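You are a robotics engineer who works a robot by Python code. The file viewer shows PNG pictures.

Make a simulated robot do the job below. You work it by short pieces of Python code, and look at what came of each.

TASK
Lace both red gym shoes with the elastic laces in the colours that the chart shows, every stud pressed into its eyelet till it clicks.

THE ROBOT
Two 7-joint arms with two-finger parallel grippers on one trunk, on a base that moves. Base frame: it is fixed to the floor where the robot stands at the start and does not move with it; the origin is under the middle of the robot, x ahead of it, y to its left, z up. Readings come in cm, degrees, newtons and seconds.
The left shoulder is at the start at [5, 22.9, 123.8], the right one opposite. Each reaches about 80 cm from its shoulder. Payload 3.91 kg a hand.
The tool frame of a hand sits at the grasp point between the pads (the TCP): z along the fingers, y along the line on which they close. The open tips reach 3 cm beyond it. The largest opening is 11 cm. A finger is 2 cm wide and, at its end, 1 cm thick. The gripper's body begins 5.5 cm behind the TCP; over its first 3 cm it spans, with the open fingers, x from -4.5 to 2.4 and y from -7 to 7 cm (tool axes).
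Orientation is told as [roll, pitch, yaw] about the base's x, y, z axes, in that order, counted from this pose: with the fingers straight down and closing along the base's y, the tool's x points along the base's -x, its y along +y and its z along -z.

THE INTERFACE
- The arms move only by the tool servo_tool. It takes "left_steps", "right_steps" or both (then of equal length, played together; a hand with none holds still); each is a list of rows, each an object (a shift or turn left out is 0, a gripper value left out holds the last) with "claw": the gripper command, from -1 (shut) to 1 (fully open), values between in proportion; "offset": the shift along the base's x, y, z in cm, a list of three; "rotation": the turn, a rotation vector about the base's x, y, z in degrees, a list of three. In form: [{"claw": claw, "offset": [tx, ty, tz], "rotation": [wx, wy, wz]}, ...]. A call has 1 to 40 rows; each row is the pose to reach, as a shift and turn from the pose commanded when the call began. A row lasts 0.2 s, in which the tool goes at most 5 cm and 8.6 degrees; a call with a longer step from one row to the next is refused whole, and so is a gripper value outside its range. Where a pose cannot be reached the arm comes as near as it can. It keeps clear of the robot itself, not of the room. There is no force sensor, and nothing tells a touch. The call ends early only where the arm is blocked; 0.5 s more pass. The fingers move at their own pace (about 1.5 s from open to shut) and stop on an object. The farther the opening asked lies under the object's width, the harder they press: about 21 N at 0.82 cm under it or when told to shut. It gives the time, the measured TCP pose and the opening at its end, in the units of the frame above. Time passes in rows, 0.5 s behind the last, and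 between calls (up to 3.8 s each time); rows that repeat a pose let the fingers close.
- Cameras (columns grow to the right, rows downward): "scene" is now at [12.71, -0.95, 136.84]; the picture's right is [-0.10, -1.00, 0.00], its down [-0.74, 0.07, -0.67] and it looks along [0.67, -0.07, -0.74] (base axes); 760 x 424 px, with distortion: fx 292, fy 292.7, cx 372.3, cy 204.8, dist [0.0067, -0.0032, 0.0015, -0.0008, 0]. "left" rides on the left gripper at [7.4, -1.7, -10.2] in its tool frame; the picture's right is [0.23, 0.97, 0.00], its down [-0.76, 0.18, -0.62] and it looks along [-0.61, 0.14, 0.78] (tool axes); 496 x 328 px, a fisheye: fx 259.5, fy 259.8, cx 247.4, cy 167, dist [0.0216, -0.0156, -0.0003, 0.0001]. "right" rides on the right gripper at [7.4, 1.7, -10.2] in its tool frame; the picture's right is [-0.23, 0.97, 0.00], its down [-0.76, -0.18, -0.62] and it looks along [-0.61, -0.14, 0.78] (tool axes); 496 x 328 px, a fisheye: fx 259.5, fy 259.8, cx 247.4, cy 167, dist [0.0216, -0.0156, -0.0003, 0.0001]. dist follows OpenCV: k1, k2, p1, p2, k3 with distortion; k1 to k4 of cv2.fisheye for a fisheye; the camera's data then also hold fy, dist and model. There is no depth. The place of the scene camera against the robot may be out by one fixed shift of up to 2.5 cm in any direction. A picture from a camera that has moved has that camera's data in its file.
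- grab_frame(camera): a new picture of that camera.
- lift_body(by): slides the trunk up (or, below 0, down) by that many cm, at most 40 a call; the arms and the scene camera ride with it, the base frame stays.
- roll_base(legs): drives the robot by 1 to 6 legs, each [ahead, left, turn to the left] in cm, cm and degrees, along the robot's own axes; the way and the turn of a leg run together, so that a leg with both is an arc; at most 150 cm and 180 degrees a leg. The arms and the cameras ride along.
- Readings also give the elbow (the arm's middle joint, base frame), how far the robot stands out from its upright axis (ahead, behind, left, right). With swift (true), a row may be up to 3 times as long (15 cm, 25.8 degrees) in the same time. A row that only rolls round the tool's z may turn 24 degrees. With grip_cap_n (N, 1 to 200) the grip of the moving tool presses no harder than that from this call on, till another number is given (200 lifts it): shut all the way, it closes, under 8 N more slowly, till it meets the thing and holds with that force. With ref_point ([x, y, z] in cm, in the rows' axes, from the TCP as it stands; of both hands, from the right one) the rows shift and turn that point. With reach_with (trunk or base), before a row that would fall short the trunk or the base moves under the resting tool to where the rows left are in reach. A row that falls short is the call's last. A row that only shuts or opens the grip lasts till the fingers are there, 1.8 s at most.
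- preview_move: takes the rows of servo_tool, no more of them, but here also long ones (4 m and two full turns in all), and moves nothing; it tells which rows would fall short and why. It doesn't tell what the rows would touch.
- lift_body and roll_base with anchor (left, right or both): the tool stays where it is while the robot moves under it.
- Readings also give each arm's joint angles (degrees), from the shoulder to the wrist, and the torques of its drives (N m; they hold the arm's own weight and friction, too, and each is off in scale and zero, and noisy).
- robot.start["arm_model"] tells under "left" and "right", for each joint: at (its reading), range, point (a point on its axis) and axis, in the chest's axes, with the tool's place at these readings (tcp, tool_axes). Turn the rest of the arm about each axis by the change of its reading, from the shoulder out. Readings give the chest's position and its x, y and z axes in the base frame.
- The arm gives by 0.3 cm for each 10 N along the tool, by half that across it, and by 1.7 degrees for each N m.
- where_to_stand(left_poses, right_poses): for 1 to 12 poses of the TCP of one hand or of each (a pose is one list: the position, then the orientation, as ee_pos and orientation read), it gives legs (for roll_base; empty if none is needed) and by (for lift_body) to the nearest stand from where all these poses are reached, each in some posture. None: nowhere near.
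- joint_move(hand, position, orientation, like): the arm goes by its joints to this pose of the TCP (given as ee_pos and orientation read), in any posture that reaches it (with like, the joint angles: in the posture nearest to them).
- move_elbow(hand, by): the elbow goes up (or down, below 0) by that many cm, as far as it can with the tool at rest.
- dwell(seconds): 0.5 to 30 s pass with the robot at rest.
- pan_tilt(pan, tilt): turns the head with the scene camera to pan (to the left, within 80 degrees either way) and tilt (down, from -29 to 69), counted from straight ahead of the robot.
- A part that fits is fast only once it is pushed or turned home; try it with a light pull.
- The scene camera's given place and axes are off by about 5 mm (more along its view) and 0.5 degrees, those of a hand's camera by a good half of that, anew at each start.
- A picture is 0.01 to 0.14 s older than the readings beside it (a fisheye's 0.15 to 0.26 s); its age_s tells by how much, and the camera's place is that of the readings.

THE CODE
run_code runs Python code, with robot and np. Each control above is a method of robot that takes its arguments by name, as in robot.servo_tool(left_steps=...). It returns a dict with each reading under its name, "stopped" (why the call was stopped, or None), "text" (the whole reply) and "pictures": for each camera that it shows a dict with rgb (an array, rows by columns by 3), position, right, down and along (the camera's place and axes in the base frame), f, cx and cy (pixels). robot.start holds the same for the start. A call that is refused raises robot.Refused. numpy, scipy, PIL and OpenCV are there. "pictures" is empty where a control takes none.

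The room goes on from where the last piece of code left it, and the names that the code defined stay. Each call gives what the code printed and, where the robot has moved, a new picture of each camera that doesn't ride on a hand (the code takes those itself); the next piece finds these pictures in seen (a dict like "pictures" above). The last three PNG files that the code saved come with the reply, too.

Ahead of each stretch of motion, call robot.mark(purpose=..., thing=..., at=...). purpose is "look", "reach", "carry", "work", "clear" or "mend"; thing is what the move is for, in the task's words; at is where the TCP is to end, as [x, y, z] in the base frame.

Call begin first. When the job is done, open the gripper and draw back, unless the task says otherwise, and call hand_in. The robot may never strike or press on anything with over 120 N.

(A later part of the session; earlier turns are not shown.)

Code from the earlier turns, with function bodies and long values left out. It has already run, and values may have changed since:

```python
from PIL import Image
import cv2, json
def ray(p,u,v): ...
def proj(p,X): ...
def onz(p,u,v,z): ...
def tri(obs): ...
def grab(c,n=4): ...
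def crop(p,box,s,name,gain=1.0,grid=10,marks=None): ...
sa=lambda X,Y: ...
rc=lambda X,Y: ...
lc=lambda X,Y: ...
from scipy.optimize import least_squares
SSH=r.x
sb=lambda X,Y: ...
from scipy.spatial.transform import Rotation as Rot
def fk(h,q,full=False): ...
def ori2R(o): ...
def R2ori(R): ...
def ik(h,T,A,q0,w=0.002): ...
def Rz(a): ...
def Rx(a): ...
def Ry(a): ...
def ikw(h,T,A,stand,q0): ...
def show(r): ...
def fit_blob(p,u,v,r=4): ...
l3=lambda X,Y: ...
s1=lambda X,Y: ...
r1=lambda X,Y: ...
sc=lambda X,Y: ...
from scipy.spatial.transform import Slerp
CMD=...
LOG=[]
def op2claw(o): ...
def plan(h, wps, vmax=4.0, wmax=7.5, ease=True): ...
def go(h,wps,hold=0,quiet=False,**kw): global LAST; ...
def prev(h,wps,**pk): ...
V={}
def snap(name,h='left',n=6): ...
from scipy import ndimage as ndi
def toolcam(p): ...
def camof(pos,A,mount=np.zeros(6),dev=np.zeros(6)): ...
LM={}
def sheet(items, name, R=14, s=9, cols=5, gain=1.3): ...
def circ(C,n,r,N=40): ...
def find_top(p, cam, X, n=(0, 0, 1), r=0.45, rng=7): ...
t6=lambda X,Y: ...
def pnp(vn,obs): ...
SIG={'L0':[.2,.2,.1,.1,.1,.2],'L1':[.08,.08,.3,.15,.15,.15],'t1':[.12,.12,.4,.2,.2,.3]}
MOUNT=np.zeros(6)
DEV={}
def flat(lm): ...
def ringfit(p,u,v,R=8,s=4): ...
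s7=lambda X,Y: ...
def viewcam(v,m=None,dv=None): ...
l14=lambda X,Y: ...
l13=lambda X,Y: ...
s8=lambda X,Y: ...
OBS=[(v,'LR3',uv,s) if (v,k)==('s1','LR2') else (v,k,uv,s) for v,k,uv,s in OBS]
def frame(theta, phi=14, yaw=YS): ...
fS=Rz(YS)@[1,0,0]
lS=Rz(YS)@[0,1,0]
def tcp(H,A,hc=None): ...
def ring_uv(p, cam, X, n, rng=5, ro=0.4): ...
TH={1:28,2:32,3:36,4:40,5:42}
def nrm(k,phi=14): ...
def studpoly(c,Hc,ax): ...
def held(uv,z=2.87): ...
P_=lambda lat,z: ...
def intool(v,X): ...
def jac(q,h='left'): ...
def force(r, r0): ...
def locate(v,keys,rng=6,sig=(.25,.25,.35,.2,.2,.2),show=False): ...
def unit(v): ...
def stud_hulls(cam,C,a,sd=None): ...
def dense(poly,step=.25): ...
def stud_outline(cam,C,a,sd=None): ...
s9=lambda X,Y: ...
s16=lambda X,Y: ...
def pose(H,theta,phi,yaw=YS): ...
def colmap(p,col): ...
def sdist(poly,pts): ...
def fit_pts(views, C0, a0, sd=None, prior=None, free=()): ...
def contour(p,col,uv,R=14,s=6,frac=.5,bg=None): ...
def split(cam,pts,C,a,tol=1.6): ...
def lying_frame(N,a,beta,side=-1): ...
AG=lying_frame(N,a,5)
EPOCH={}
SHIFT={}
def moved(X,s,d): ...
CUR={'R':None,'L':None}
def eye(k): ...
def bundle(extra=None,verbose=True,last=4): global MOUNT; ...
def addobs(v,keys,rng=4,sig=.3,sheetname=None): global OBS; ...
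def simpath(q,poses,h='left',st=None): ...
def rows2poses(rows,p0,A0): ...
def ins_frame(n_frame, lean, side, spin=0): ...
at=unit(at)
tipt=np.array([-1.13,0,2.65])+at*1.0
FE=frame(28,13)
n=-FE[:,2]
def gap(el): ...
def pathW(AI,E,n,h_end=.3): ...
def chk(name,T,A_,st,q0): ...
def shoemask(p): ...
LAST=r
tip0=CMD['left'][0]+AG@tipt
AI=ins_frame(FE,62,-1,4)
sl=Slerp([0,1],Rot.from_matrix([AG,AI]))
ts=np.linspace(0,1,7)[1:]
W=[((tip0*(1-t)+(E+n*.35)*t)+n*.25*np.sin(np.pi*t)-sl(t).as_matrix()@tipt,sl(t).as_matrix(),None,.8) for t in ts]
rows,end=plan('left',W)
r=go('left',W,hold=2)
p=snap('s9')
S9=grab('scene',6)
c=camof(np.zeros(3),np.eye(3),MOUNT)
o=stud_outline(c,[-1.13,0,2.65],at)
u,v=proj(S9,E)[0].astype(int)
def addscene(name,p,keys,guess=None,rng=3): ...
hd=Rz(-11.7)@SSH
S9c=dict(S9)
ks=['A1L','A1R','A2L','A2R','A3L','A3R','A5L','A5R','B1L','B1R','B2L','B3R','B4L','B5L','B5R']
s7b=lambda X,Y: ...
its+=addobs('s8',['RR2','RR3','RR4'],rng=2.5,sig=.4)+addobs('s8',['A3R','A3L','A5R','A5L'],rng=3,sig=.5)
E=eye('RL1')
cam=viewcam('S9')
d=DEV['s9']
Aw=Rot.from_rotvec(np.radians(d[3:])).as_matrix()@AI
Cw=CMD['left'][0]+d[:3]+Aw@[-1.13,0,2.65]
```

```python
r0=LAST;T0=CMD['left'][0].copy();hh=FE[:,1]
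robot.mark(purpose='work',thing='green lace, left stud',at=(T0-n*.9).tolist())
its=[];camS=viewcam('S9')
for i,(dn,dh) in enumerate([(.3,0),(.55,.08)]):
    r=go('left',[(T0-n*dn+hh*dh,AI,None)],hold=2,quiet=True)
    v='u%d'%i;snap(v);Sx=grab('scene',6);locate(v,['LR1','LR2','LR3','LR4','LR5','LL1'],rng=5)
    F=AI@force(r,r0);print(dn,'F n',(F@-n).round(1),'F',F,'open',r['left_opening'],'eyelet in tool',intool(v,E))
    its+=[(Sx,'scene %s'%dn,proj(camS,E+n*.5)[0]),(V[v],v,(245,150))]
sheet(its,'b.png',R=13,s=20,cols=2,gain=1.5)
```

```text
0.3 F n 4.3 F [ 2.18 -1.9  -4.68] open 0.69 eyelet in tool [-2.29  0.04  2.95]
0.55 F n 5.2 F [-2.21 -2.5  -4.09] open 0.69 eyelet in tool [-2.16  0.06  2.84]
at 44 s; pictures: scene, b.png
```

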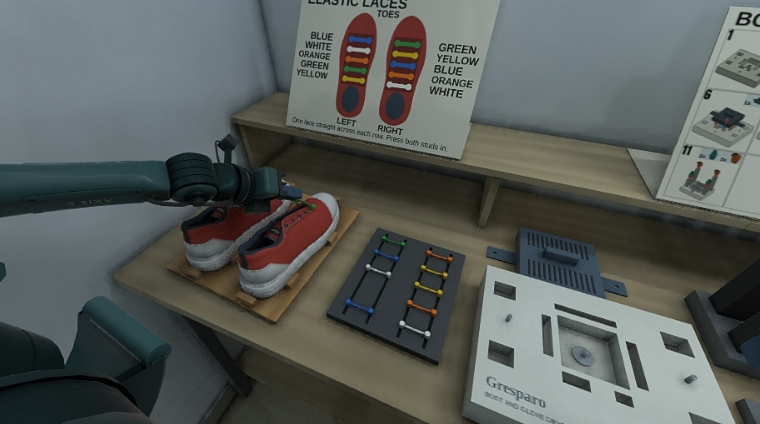

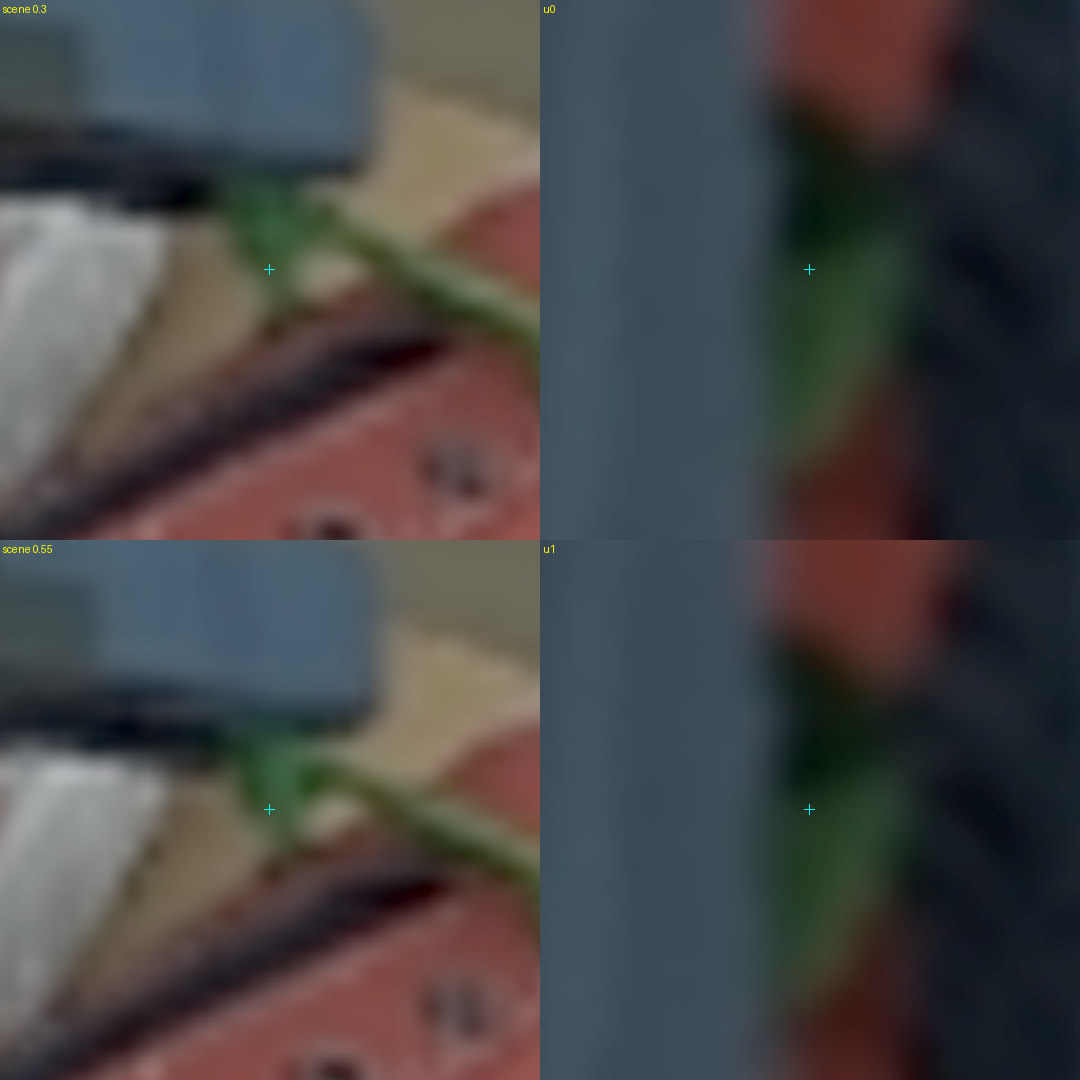

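```python
its=[]
for i,(dn,dh) in enumerate([(.85,.15),(1.1,.22)]):
    r=go('left',[(T0-n*dn+hh*dh,AI,None)],hold=2,quiet=True)
    v='u%d'%(i+2);snap(v);Sx=grab('scene',6);locate(v,['LR1','LR2','LR3','LR4','LR5','LL1'],rng=7)
    F=AI@force(r,r0);print(dn,'F n',(F@-n).round(1),'F',F,'open',r['left_opening'],'eyelet in tool',intool(v,E))
    its+=[(Sx,'scene %s'%dn,proj(camS,E+n*.5)[0]),(V[v],v,(245,150))]
sheet(its,'b.png',R=13,s=20,cols=2,gain=1.5)
```

```text
0.85 F n 9.1 F [-3.19 -5.16 -7.01] open 0.69 eyelet in tool [-2.08  0.06  2.82]
1.1 F n 12.5 F [ -5.23  -5.47 -10.14] open 0.71 eyelet in tool [-1.81  0.17  2.63]
at 45 s; pictures: scene, b.png
```

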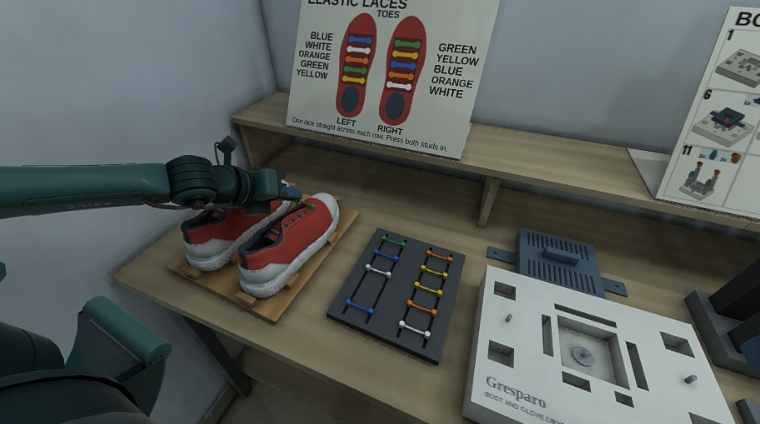

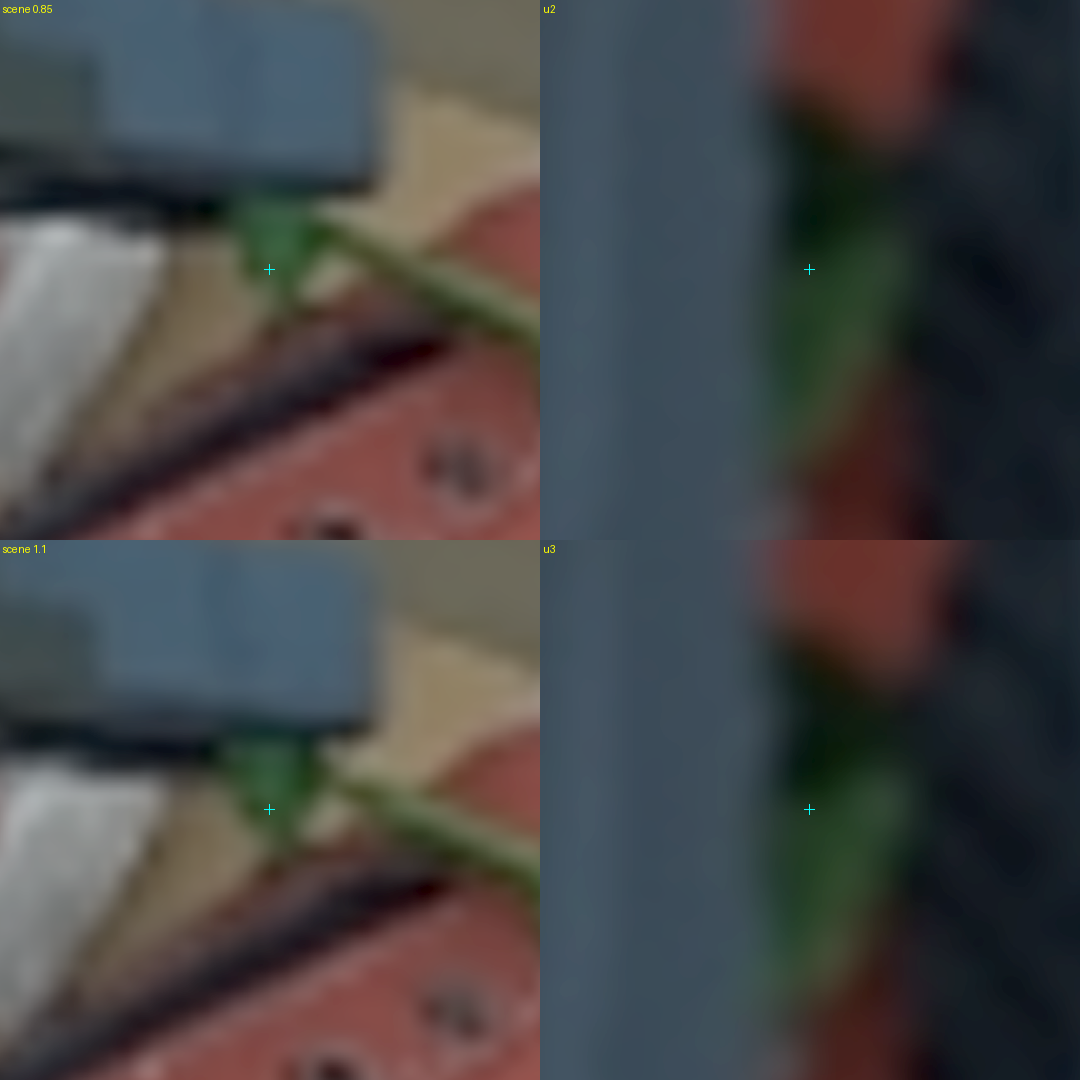

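```python
Sx=grab('scene',10)
crop(S9,(235,165,345,255),6,'a.png',1.4);crop(Sx,(235,165,345,255),6,'b.png',1.4)
a_=Image.open('a.png');b_=Image.open('b.png');o=Image.new('RGB',(a_.width*2,a_.height));o.paste(a_,(0,0));o.paste(b_,(a_.width,0));o.save('c.png')
def shiftof(p,q,box):
    x0,y0,x1,y1=box;g=lambda z:cv2.cvtColor(z['rgb'],cv2.COLOR_RGB2GRAY).astype(np.float32)
    m=np.eye(2,3,dtype=np.float32);m[:,2]=[x0,y0]
    try: cc,m=cv2.findTransformECC(g(p)[y0:y1,x0:x1],g(q),m,cv2.MOTION_TRANSLATION,(3,60,1e-5),None,1)
    except Exception as e: return None
    return m[:,2]-[x0,y0]
for nm,b in {'tray':(340,230,460,340),'R eyelets':(280,210,312,232),'R toe':(312,190,342,225),'R sole':(270,250,330,295),'R heel':(236,260,270,295),'finger':(290,184,303,197)}.items(): print(nm,shiftof(S9,Sx,b))
print(shiftof(V['s9'],V['u3'],(170,70,220,130)),shiftof(V['s9'],V['u3'],(275,80,295,130)))
crop(V['u3'],(0,0,496,328),2,'b.png',1.5,grid=20)
import os;os.remove('a.png')
```

```text
tray [0.01 0.02]
R eyelets [0.04 0.06]
R toe [0.06 0.11]
R sole [0.03 0.05]
R heel [0.07 0.06]
finger [0.14 1.05]
[ 0.24 -2.1 ] [ 0.94 -1.72]
at 45 s; pictures: c.png, b.png
```

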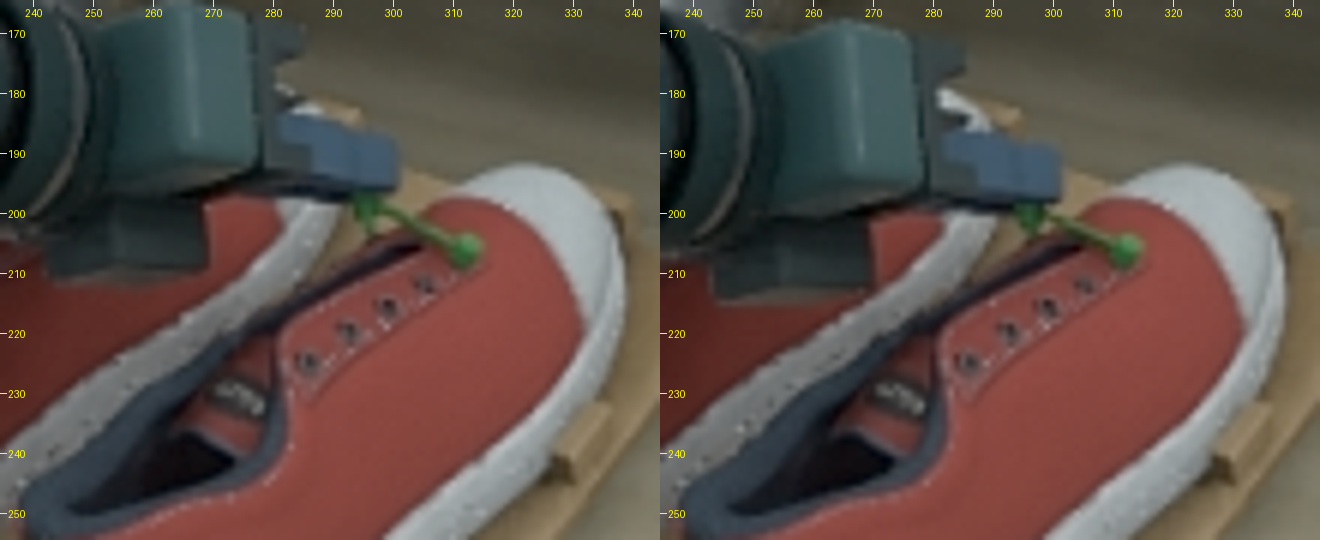

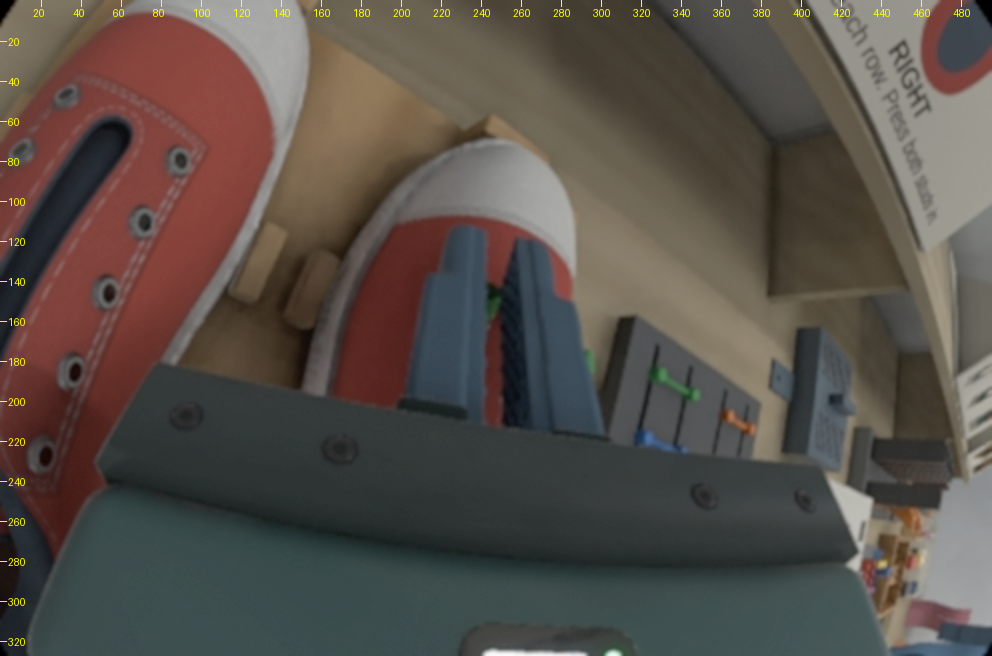

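```python
def locate2(v,keys,tray=(),rng=7,sig=(.5,.5,.5,2,2,2),show=False,s0=None):
    p=V[v];A_=p['cmd'][1];d0=np.zeros(6) if s0 is None else s0
    for it in range(2):
        cam=viewcam(v,dv=d0);obs=[ring_uv(p,cam,eye(k),nrm(k),rng=rng if it==0 else 1.5)[0] for k in keys]+[find_top(p,cam,LM[k],rng=rng/2 if it==0 else 1.5)[0] for k in tray]
        X=[eye(k) for k in keys]+[LM[k] for k in tray]
        def f(d): return np.r_[((proj(viewcam(v,dv=d),X)-obs)/.3).ravel(),A_.T@d[:3]/np.array(sig[:3]),d[3:]/np.array(sig[3:])]
        r=least_squares(f,d0,loss='soft_l1');d0=r.x
    DEV[v]=d0
    if show: print(v,d0,'res',np.abs(r.fun[:-6]).max().round(1))
    return d0
for v in ['s9','u0','u1','u2','u3']:
    locate2(v,['LR1','LR2','LR3','LR4','LR5','LL1','LL2'],['A1L','A1R','B1L'],show=True);print('   eyelet in tool',intool(v,E),'rot in tool',AI.T@DEV[v][3:])
for l in LOG[-5:]: print(np.array(l[2])-l[1][0],np.degrees(Rot.from_matrix(ori2R(l[3])@l[1][1].T).as_rotvec()),l[5])
```

```text
s9 [-0.    0.15 -0.02  0.13 -0.19  0.12] res 1.4
   eyelet in tool [-2.42  0.03  2.94] rot in tool [0.1  0.23 0.07]
u0 [-0.03  0.24  0.13  0.17 -0.36  0.23] res 0.9
   eyelet in tool [-2.28  0.06  2.93] rot in tool [0.14 0.44 0.08]
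u1 [ 0.07  0.29  0.22  0.06 -0.36  0.33] res 0.9
   eyelet in tool [-2.17  0.05  2.88] rot in tool [ 0.13  0.47 -0.06]
u2 [ 0.16  0.37  0.4   0.18 -0.9   0.43] res 1.0
   eyelet in tool [-2.09  0.05  2.86] rot in tool [0.09 1.   0.12]
u3 [ 0.32  0.48  0.5  -0.04 -0.11  0.71] res 2.4
   eyelet in tool [-2.02  0.1   2.8 ] rot in tool [ 0.39  0.41 -0.44]
[ 0.01  0.12 -0.  ] [-0.14 -0.14 -0.07] [4.02, -0.53, 5.58, 1.52, -0.4, -0.45, 0.05]
[ 0.    0.25 -0.01] [-0.21 -0.51 -0.16] [2.99, -1.71, 4.34, 1.54, -0.11, -0.18, 0.02]
[0.22 0.27 0.13] [-0.1  -0.56  0.1 ] [2.52, -1.71, 3.56, 2.74, 0.22, -0.11, 0.02]
[0.32 0.35 0.33] [ 0.04 -0.83  0.4 ] [1.53, -2.36, 1.59, 4.07, 0.46, -0.2, 0.1]
[0.3  0.47 0.64] [-0.14 -1.15  0.34] [-0.41, -2.33, -0.09, 4.41, 0.76, 0.23, 0.03]
at 45 s; pictures: none, as the robot has not moved
```

```python
its=[]
for i,(dn,dh) in enumerate([(1.45,.3)]):
    r=go('left',[(T0-n*dn+hh*dh,AI,None)],hold=2,quiet=True)
    v='u%d'%(i+4);snap(v);Sx=grab('scene',6);locate2(v,['LR1','LR2','LR3','LR4','LR5','LL1'],['A1L','A1R','B1L'],show=True,s0=DEV['u3'])
    F=AI@force(r,r0);print(dn,'F n',(F@-n).round(1),'F',F,'open',r['left_opening'],'eyelet in tool',intool(v,E),np.array(r['left_ee_pos'])-CMD['left'][0])
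    its+=[(Sx,'scene %s'%dn,proj(camS,E+n*.5)[0]),(V[v],v,(245,150))]
sheet(its,'b.png',R=13,s=20,cols=2,gain=1.5)
```

```text
u4 [ 0.23  0.51  0.64  0.2  -0.95  0.67] res 1.3
1.45 F n 13.2 F [ -4.53  -6.22 -10.78] open 0.78 eyelet in tool [-1.75  0.08  2.85] [0.21 0.43 0.67]
at 46 s; pictures: scene, b.png
```

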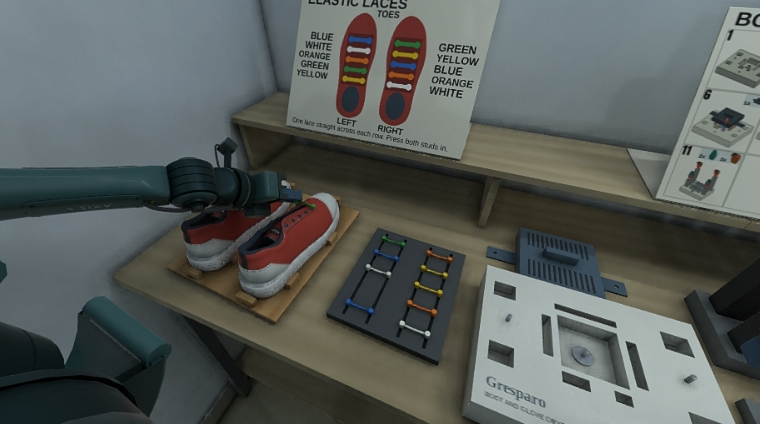

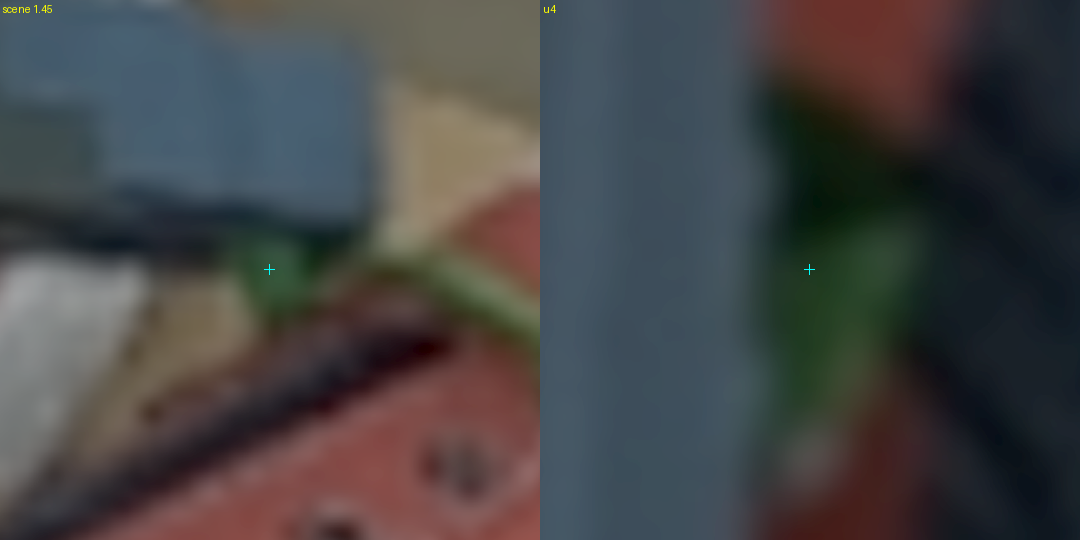

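```python
its=[]
for i,(dn,dh) in enumerate([(1.75,.32)]):
    r=go('left',[(T0-n*dn+hh*dh,AI,None)],hold=2,quiet=True)
    v='u%d'%(i+5);snap(v);Sx=grab('scene',6);locate2(v,['LR1','LR2','LR3','LR4','LR5','LL1'],['A1L','A1R','B1L'],show=True,s0=DEV['u4'])
    F=AI@force(r,r0);print(dn,'F n',(F@-n).round(1),'F',F,'open',r['left_opening'],'eyelet in tool',intool(v,E),np.array(r['left_ee_pos'])-CMD['left'][0])
    its+=[(Sx,'scene %s'%dn,proj(camS,E+n*.5)[0]),(V[v],v,(245,150))]
sheet(its,'b.png',R=13,s=20,cols=2,gain=1.5)
```

```text
u5 [ 0.09  0.56  0.74  0.2  -1.46  0.64] res 1.4
1.75 F n 16.7 F [ -2.21  -9.12 -14.14] open 0.75 eyelet in tool [-1.49  0.09  2.9 ] [0.12 0.5  0.84]
at 47 s; pictures: scene, b.png
```

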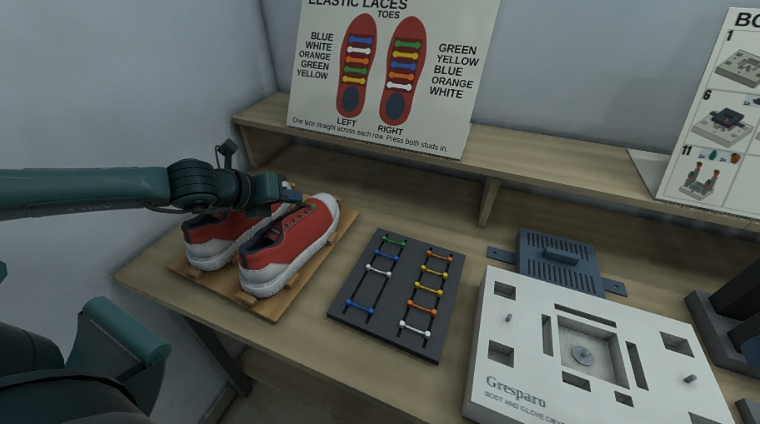

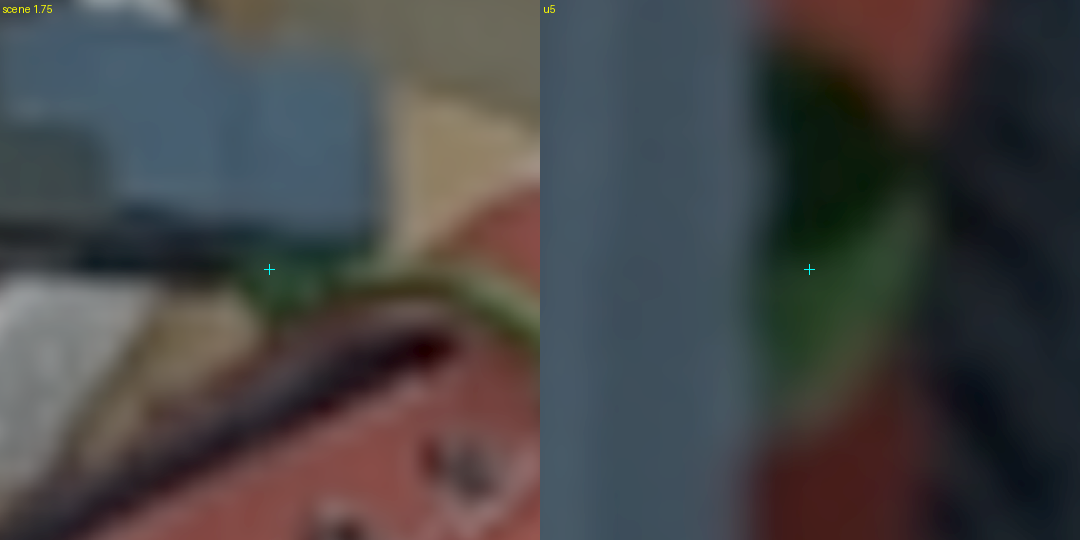

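```python
Tn=CMD['left'][0]+np.array([.12,.35,.84])
r=go('left',[(Tn+n*.18,AI,None,.12)],hold=2,quiet=True)
v='u6';snap(v);Sx=grab('scene',6);locate2(v,['LR1','LR2','LR3','LR4','LR5','LL1'],['A1L','A1R','B1L'],show=True)
F=AI@force(r,r0);print('F n',(F@-n).round(1),'F',F,'open',r['left_opening'],'eyelet in tool',intool(v,E),np.array(r['left_ee_pos'])-CMD['left'][0],shiftof(S9,Sx,(280,212,312,232)))
sheet([(Sx,'scene',proj(camS,E+n*.5)[0]),(V[v],v,(245,150))],'b.png',R=13,s=20,cols=2,gain=1.5)
```

```text
u6 [-0.12  0.15 -0.19  0.19 -0.12  0.21] res 1.4
F n -0.4 F [ 4.2  -1.56 -0.04] open 0.75 eyelet in tool [-1.44  0.08  3.01] [-0.09  0.12 -0.1 ] [-0.25  0.31]
at 48 s; pictures: scene, b.png
```

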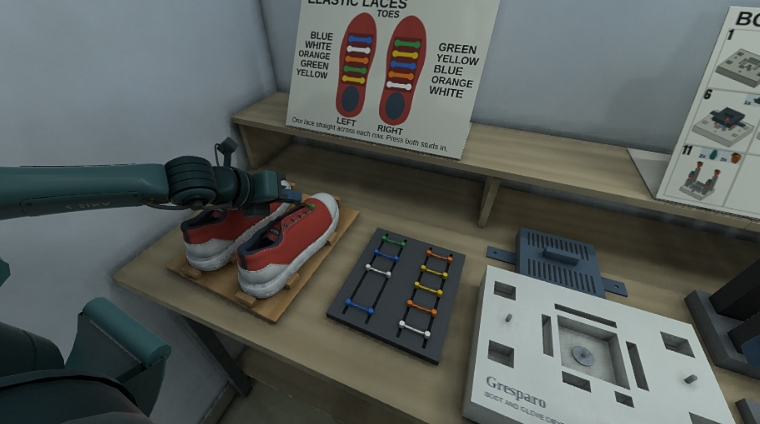

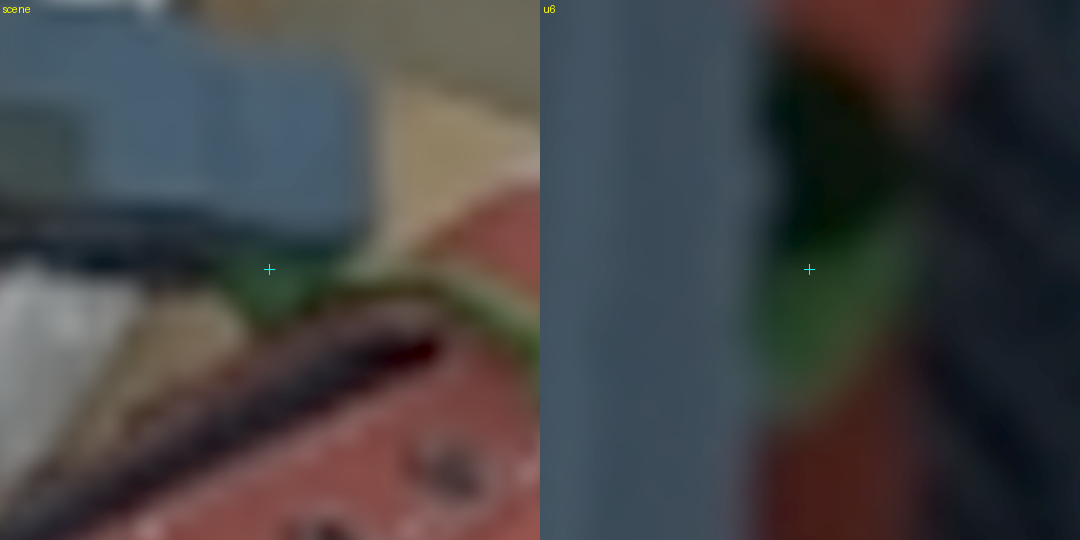

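```python
def ring_render(cam,X,n,uv0,R,h=.15,ro=.4,ri=.21,blur=1.0,s=3):
    # three layers: whole ring outline, top face, dark disc; X is the ring's mid-height centre
    W=(2*R+1);out=[]
    for pts in (np.vstack([circ(X-n*h/2,n,ro,32),circ(X+n*h/2,n,ro,32)]),circ(X+n*h/2,n,ro,32),circ(X+n*h/2,n,ri,32)):
        poly=cv2.convexHull((proj(cam,pts)-uv0).astype(np.float32))[:,0].astype(float)
        g=np.stack(np.meshgrid(np.arange(-R,R+1),np.arange(-R,R+1)),-1).reshape(-1,2).astype(float)
        d=sdist(poly,g).reshape(W,W);m=np.clip(.5-d,0,1);out.append(ndi.gaussian_filter(m,blur))
    return out
def ring_res(p,cam,X,n,uv0,R,**kw):
    lay=ring_render(cam,X,n,uv0,R,**kw);u,v=uv0.astype(int)
    img=(p['rgb'][v-R:v+R+1,u-R:u+R+1].astype(float)/255).reshape(-1,3)
    yy,xx=np.mgrid[-R:R+1,-R:R+1]/R
    Bm=np.stack([1-lay[0],(1-lay[0])*xx,(1-lay[0])*yy,lay[0]-lay[1],lay[1]-lay[2],lay[2]],-1).reshape(-1,6)
    w=ndi.gaussian_filter(lay[0],1.5).ravel()**.5
    co=np.linalg.lstsq(Bm*w[:,None],img*w[:,None],rcond=None)[0];return ((Bm@co-img)*w[:,None]).ravel()
def eyeat(v,k):
    e=EPOCH.get(v,{}).get(k[0]);return LM[k] if e is None else moved(LM[k],k[0],SHIFT[e])
sets={'LR1':['s9','s4'],'LR2':['s9','s4'],'LR3':['s9','s4'],'LR4':['s9'],'LR5':['s9'],'LL1':['s9'],'RR1':['s1','s2'],'RR2':['s1','s2','s4','s5','s8'],'RR3':['s1','s2','s3','s4','s8'],'RR4':['s1','s2','s3','s4'],'RR5':['s1','s2','s3','s4'],'RL1':['s1','s4','s5'],'RL2':['s4','s5']}
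for k,vs in sets.items():
    sgn=1 if k[1]=='L' else -1;cams=[viewcam(v) for v in vs];Xs=[eyeat(v,k) for v in vs];uv0=[proj(c_,X)[0].round() for c_,X in zip(cams,Xs)]
    def f(x):
        n_=-frame(sgn*x[0],x[1])[:,2]
        return np.concatenate([ring_res(V[v],c_,X+c_['right']*x[2+2*i]/20+c_['down']*x[3+2*i]/20,n_,u0,11) for i,(v,c_,X,u0) in enumerate(zip(vs,cams,Xs,uv0))])
    x0=np.r_[TH[int(k[2])],13,np.zeros(2*len(vs))]
    r=least_squares(f,x0,jac=lambda x:np.array([(f(x+d)-f(x-d))/(2*d.sum()) for d in np.diag([1.5,1.5]+[.2]*(len(x)-2))]).T,max_nfev=10)
    print(k,r.x[:2].round(0),(r.x[2:]/20).round(2))
```

```text
LR1 [36. 18.] [ 0.01 -0.02 -0.01  0.01]
LR2 [48. 11.] [ 0.02 -0.01 -0.   -0.01]
LR3 [55.  8.] [ 0.03 -0.01  0.01 -0.  ]
LR4 [63. 15.] [0.03 0.01]
LR5 [61. 16.] [0.07 0.02]
LL1 [30. 18.] [-0.08 -0.08]
RR1 [16.  5.] [-0.01  0.02 -0.02 -0.  ]
RR2 [31.  2.] [-0.02  0.04 -0.01  0.03 -0.04 -0.   -0.01  0.01  0.01 -0.02]
RR3 [39.  4.] [ 0.01  0.02 -0.   -0.   -0.01  0.   -0.01 -0.01  0.01 -0.02]
RR4 [36.  3.] [-0.02  0.   -0.   -0.02 -0.01 -0.   -0.01 -0.02]
RR5 [43. -6.] [-0.02  0.02 -0.01  0.   -0.02  0.    0.01 -0.02]
RL1 [38. -3.] [ 0.01  0.03 -0.02  0.02 -0.01  0.01]
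RL2 [ 52. -12.] [-0.03  0.   -0.01 -0.01]
at 48 s; pictures: none, as the robot has not moved
```

```python
robot.mark(purpose='clear',thing='green lace, left stud',at=(Tn+n*2.5).tolist())
go('left',[(Tn,AI,None),(Tn,AI,1.5)],quiet=True)
# on the way to the tray: pass over the shoe with the hand upright
Am=Rz(-9)@ori2R([0,0,120]);Tm=np.array([66,0,96.5])
W=[(Tn+n*2.0,AI,2.0,.4),(Tm,Am,3.0)]
rows,end=plan('left',W)
o=simpath(LAST['left_joint angles'],rows2poses(rows,*CMD['left'][:2]))
print(min(gap(x[1]) for x in o),o[-1][0].round(0))
robot.mark(purpose='reach',thing='yellow lace',at=Tm.tolist())
r=go('left',W,hold=2)
p=snap('s10');S10=grab('scene',6);cam=viewcam('s10')
crop(p,(0,0,496,328),3,'a.png',1.4,grid=20,marks=proj(cam,[eye(s+'%d'%i) for i in range(1,6) for s in['RR','RL','LR','LL']]));crop(S10,(235,165,345,255),9,'c.png',1.4)
```

```text
4.569569464423438 [ 107.   76. -104.  106.  -86.   91.  -28.]
t 52.0 rows 17 stop None pos [66.03, -0.01, 96.61] err [ 0.03 -0.01  0.11] [-0.17  0.15  0.3 ] open 3.03 q [108.1, 75.6, -105.6, 105.5, -85.0, 90.6, -27.8] chest z 112.67
at 52 s; pictures: scene, a.png, c.png
```

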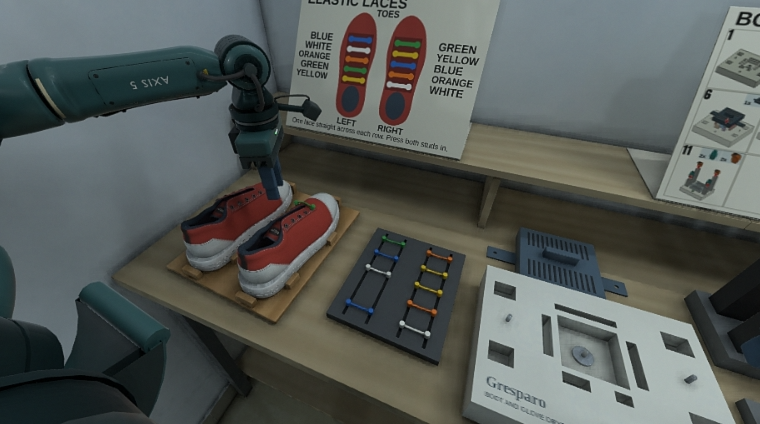

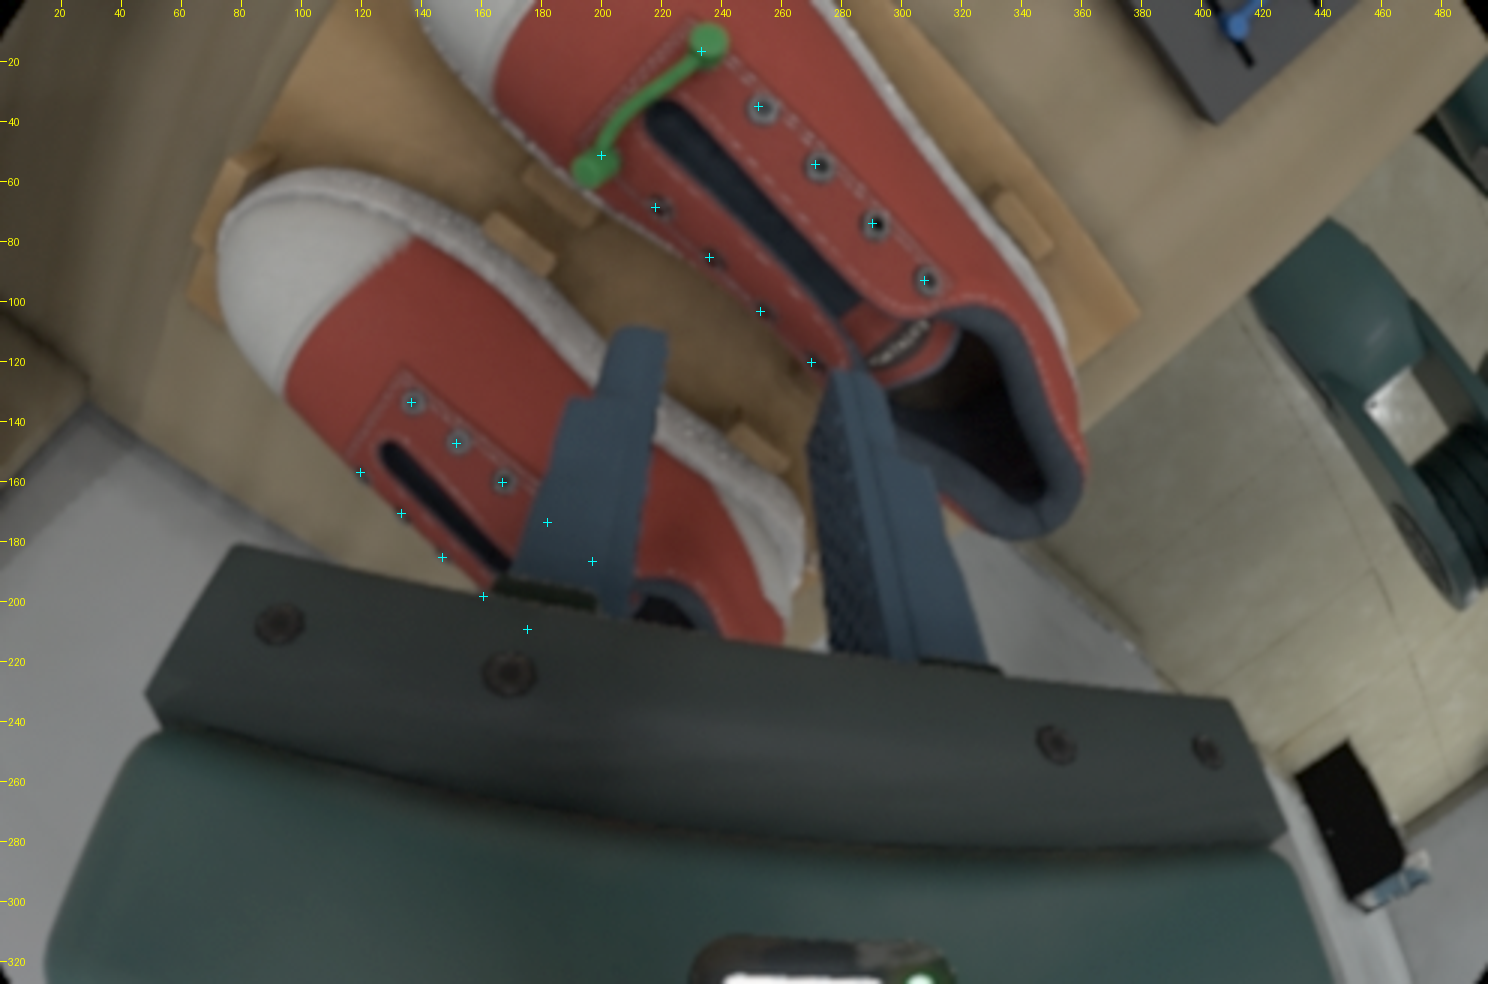

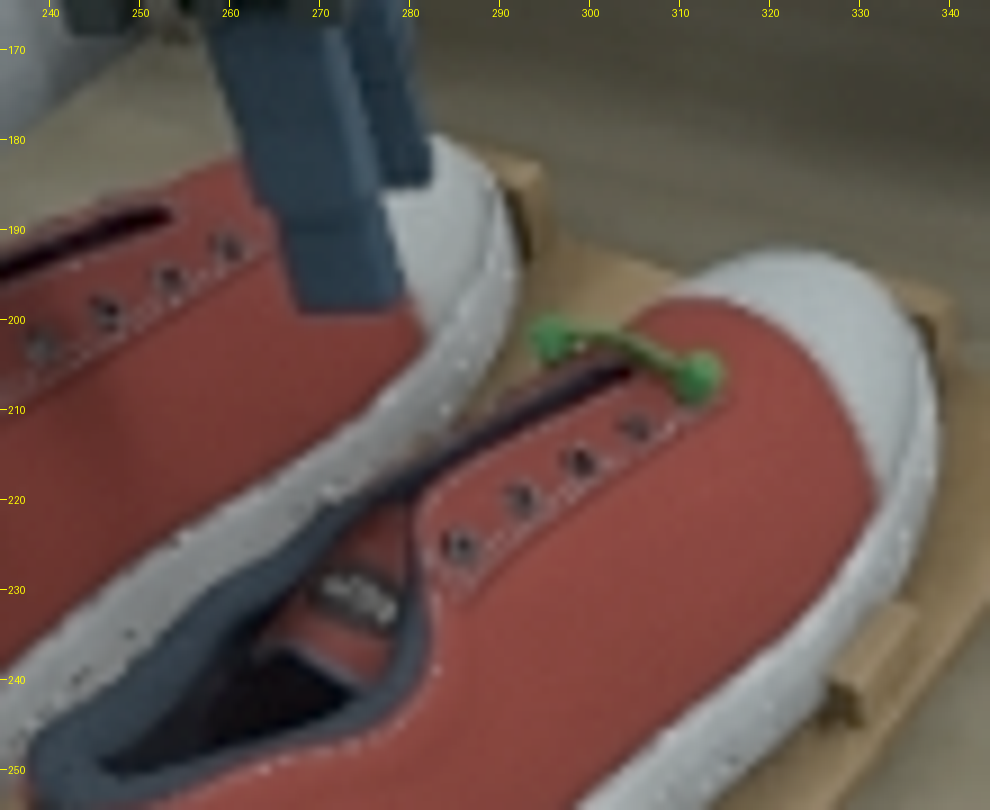

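```python
SHIFT['R3']=SHIFT['R2'].copy();CUR['R']='R3'
its=addobs('s10',['RR2','RR3','RR4','RR5','RL2','LR1','LR2','LR3'],rng=3,sig=.35)
bundle(flat,last=2)
cam=viewcam('s10')
X,e=tri([(viewcam('s4'),*l3(806,104)),(viewcam('s5'),180+1092/9-.5,60+558/9-.5)]);d=X-eyeat('s4','RR1');print('RR1 top',X,e,np.linalg.norm(d),np.degrees(np.arctan2(d@lS,np.hypot(d[2],d@fS))),np.degrees(np.arctan2(d@fS,d[2])))
its=[]
for v,k,th,ph in[('s10','RR1',-22,10),('s10','RL1',38,10),('s5','RR1',-22,10),('s8','RR1',-22,10)]:
    c_=viewcam(v);n_=-frame(th,ph)[:,2];Cx=eyeat(v,k)+n_*.47
    its.append((V[v],v+k,proj(c_,Cx)[0],stud_outline(c_,Cx,-n_)[::2]))
sheet(its,'a.png',R=14,s=16,cols=2,gain=1.5)
sets={1:{'M':[('LR1','s9'),('LR1','s10'),('LR1','s4'),('RL1','s1'),('RL1','s4'),('RL1','s5')],'O':[('LL1','s9'),('RR1','s1'),('RR1','s2')]},
2:{'M':[('LR2','s9'),('LR2','s10'),('LR2','s4'),('RL2','s4'),('RL2','s5'),('RL2','s10')],'O':[('RR2',v) for v in['s1','s2','s4','s5','s8','s10']]},
3:{'M':[('LR3','s9'),('LR3','s10'),('LR3','s4'),('RL3','s4')],'O':[('RR3',v) for v in['s1','s2','s3','s4','s8','s10']]},
4:{'M':[('LR4','s9')],'O':[('RR4',v) for v in['s1','s2','s3','s4','s8','s10']]},5:{'M':[('LR5','s9')],'O':[('RR5',v) for v in['s1','s2','s3','s4','s10']]}}
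def fitring(items,th0,**kw):
    cams=[viewcam(v) for k,v in items];Xs=[eyeat(v,k) for k,v in items];uv0=[proj(c_,X)[0].round() for c_,X in zip(cams,Xs)]
    def one(i,th,ph,dx,dy):
        k,v=items[i];c_=cams[i];n_=-frame((1 if k[1]=='L' else -1)*th,ph)[:,2]
        return ring_res(V[v],c_,Xs[i]+c_['right']*dx/20+c_['down']*dy/20,n_,uv0[i],11,**kw)
    f=lambda x:np.concatenate([one(i,x[0],x[1],x[2+2*i],x[3+2*i]) for i in range(len(items))])
    x=np.r_[th0,10,np.zeros(2*len(items))]
    for it in range(4):
        r0_=f(x);J=np.zeros((len(r0_),len(x)));L=len(r0_)//len(items)
        for j in range(2): d=np.zeros(len(x));d[j]=2;J[:,j]=(f(x+d)-r0_)/2
        for j in range(2):
            d=np.zeros(len(x));d[2+j::2]=.2;g=(f(x+d)-r0_)/.2
            for i in range(len(items)): J[i*L:(i+1)*L,2+2*i+j]=g[i*L:(i+1)*L]
        x=x-np.linalg.lstsq(J,r0_,rcond=None)[0]
    return x[:2].round(0),np.sum(f(x)**2).round(3)
for kw in [dict(h=.15),dict(h=.22),dict(h=.22,ri=.23,blur=1.2)]:
    print(kw,[(i,s,*fitring(sets[i][s],40,**kw)) for i in (1,3,5) for s in 'MO'])
```

```text
mount [ 0.1  -0.04 -0.07 -0.18  0.28 -0.7 ] rms 0.37 {'R1': array([ 0.09, -0.17,  0.01,  0.05,  0.01, -0.45]), 'R2': array([ 0.07, -0.04,  0.  , -0.  ,  0.01, -0.23]), 'R3': array([-0.05, -0.02, -0.01, -0.02, -0.  , -0.28])}
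S9 [ 0.08  0.66 -0.08 -0.22 -0.45  0.02] maxres 0.31
s10 [ 0.02  0.    0.03 -0.   -0.01 -0.02] maxres 0.16
RR1 top [70.24 -4.93 87.76] [0.01, 0.01] 0.9070363445186919 -27.553929925562045 17.935497640080673
{'h': 0.15} [(1, 'M', array([41., 12.]), np.float64(0.485)), (1, 'O', array([49., 31.]), np.float64(0.268)), (3, 'M', array([55.,  6.]), np.float64(0.575)), (3, 'O', array([40.,  4.]), np.float64(0.454)), (5, 'M', array([63., 13.]), np.float64(0.242)), (5, 'O', array([43., -5.]), np.float64(0.38))]
{'h': 0.22} [(1, 'M', array([43., 11.]), np.float64(0.546)), (1, 'O', array([42., 25.]), np.float64(0.3)), (3, 'M', array([56.,  5.]), np.float64(0.607)), (3, 'O', array([39.,  1.]), np.float64(0.473)), (5, 'M', array([61., 25.]), np.float64(0.247)), (5, 'O', array([44., -9.]), np.float64(0.416))]
{'h': 0.22, 'ri': 0.23, 'blur': 1.2} [(1, 'M', array([45., 12.]), np.float64(0.611)), (1, 'O', array([45., 28.]), np.float64(0.366)), (3, 'M', array([60.,  9.]), np.float64(0.706)), (3, 'O', array([39., -3.]), np.float64(0.58)), (5, 'M', array([64., 23.]), np.float64(0.247)), (5, 'O', array([ 44., -12.]), np.float64(0.514))]
at 52 s; pictures: a.png
```

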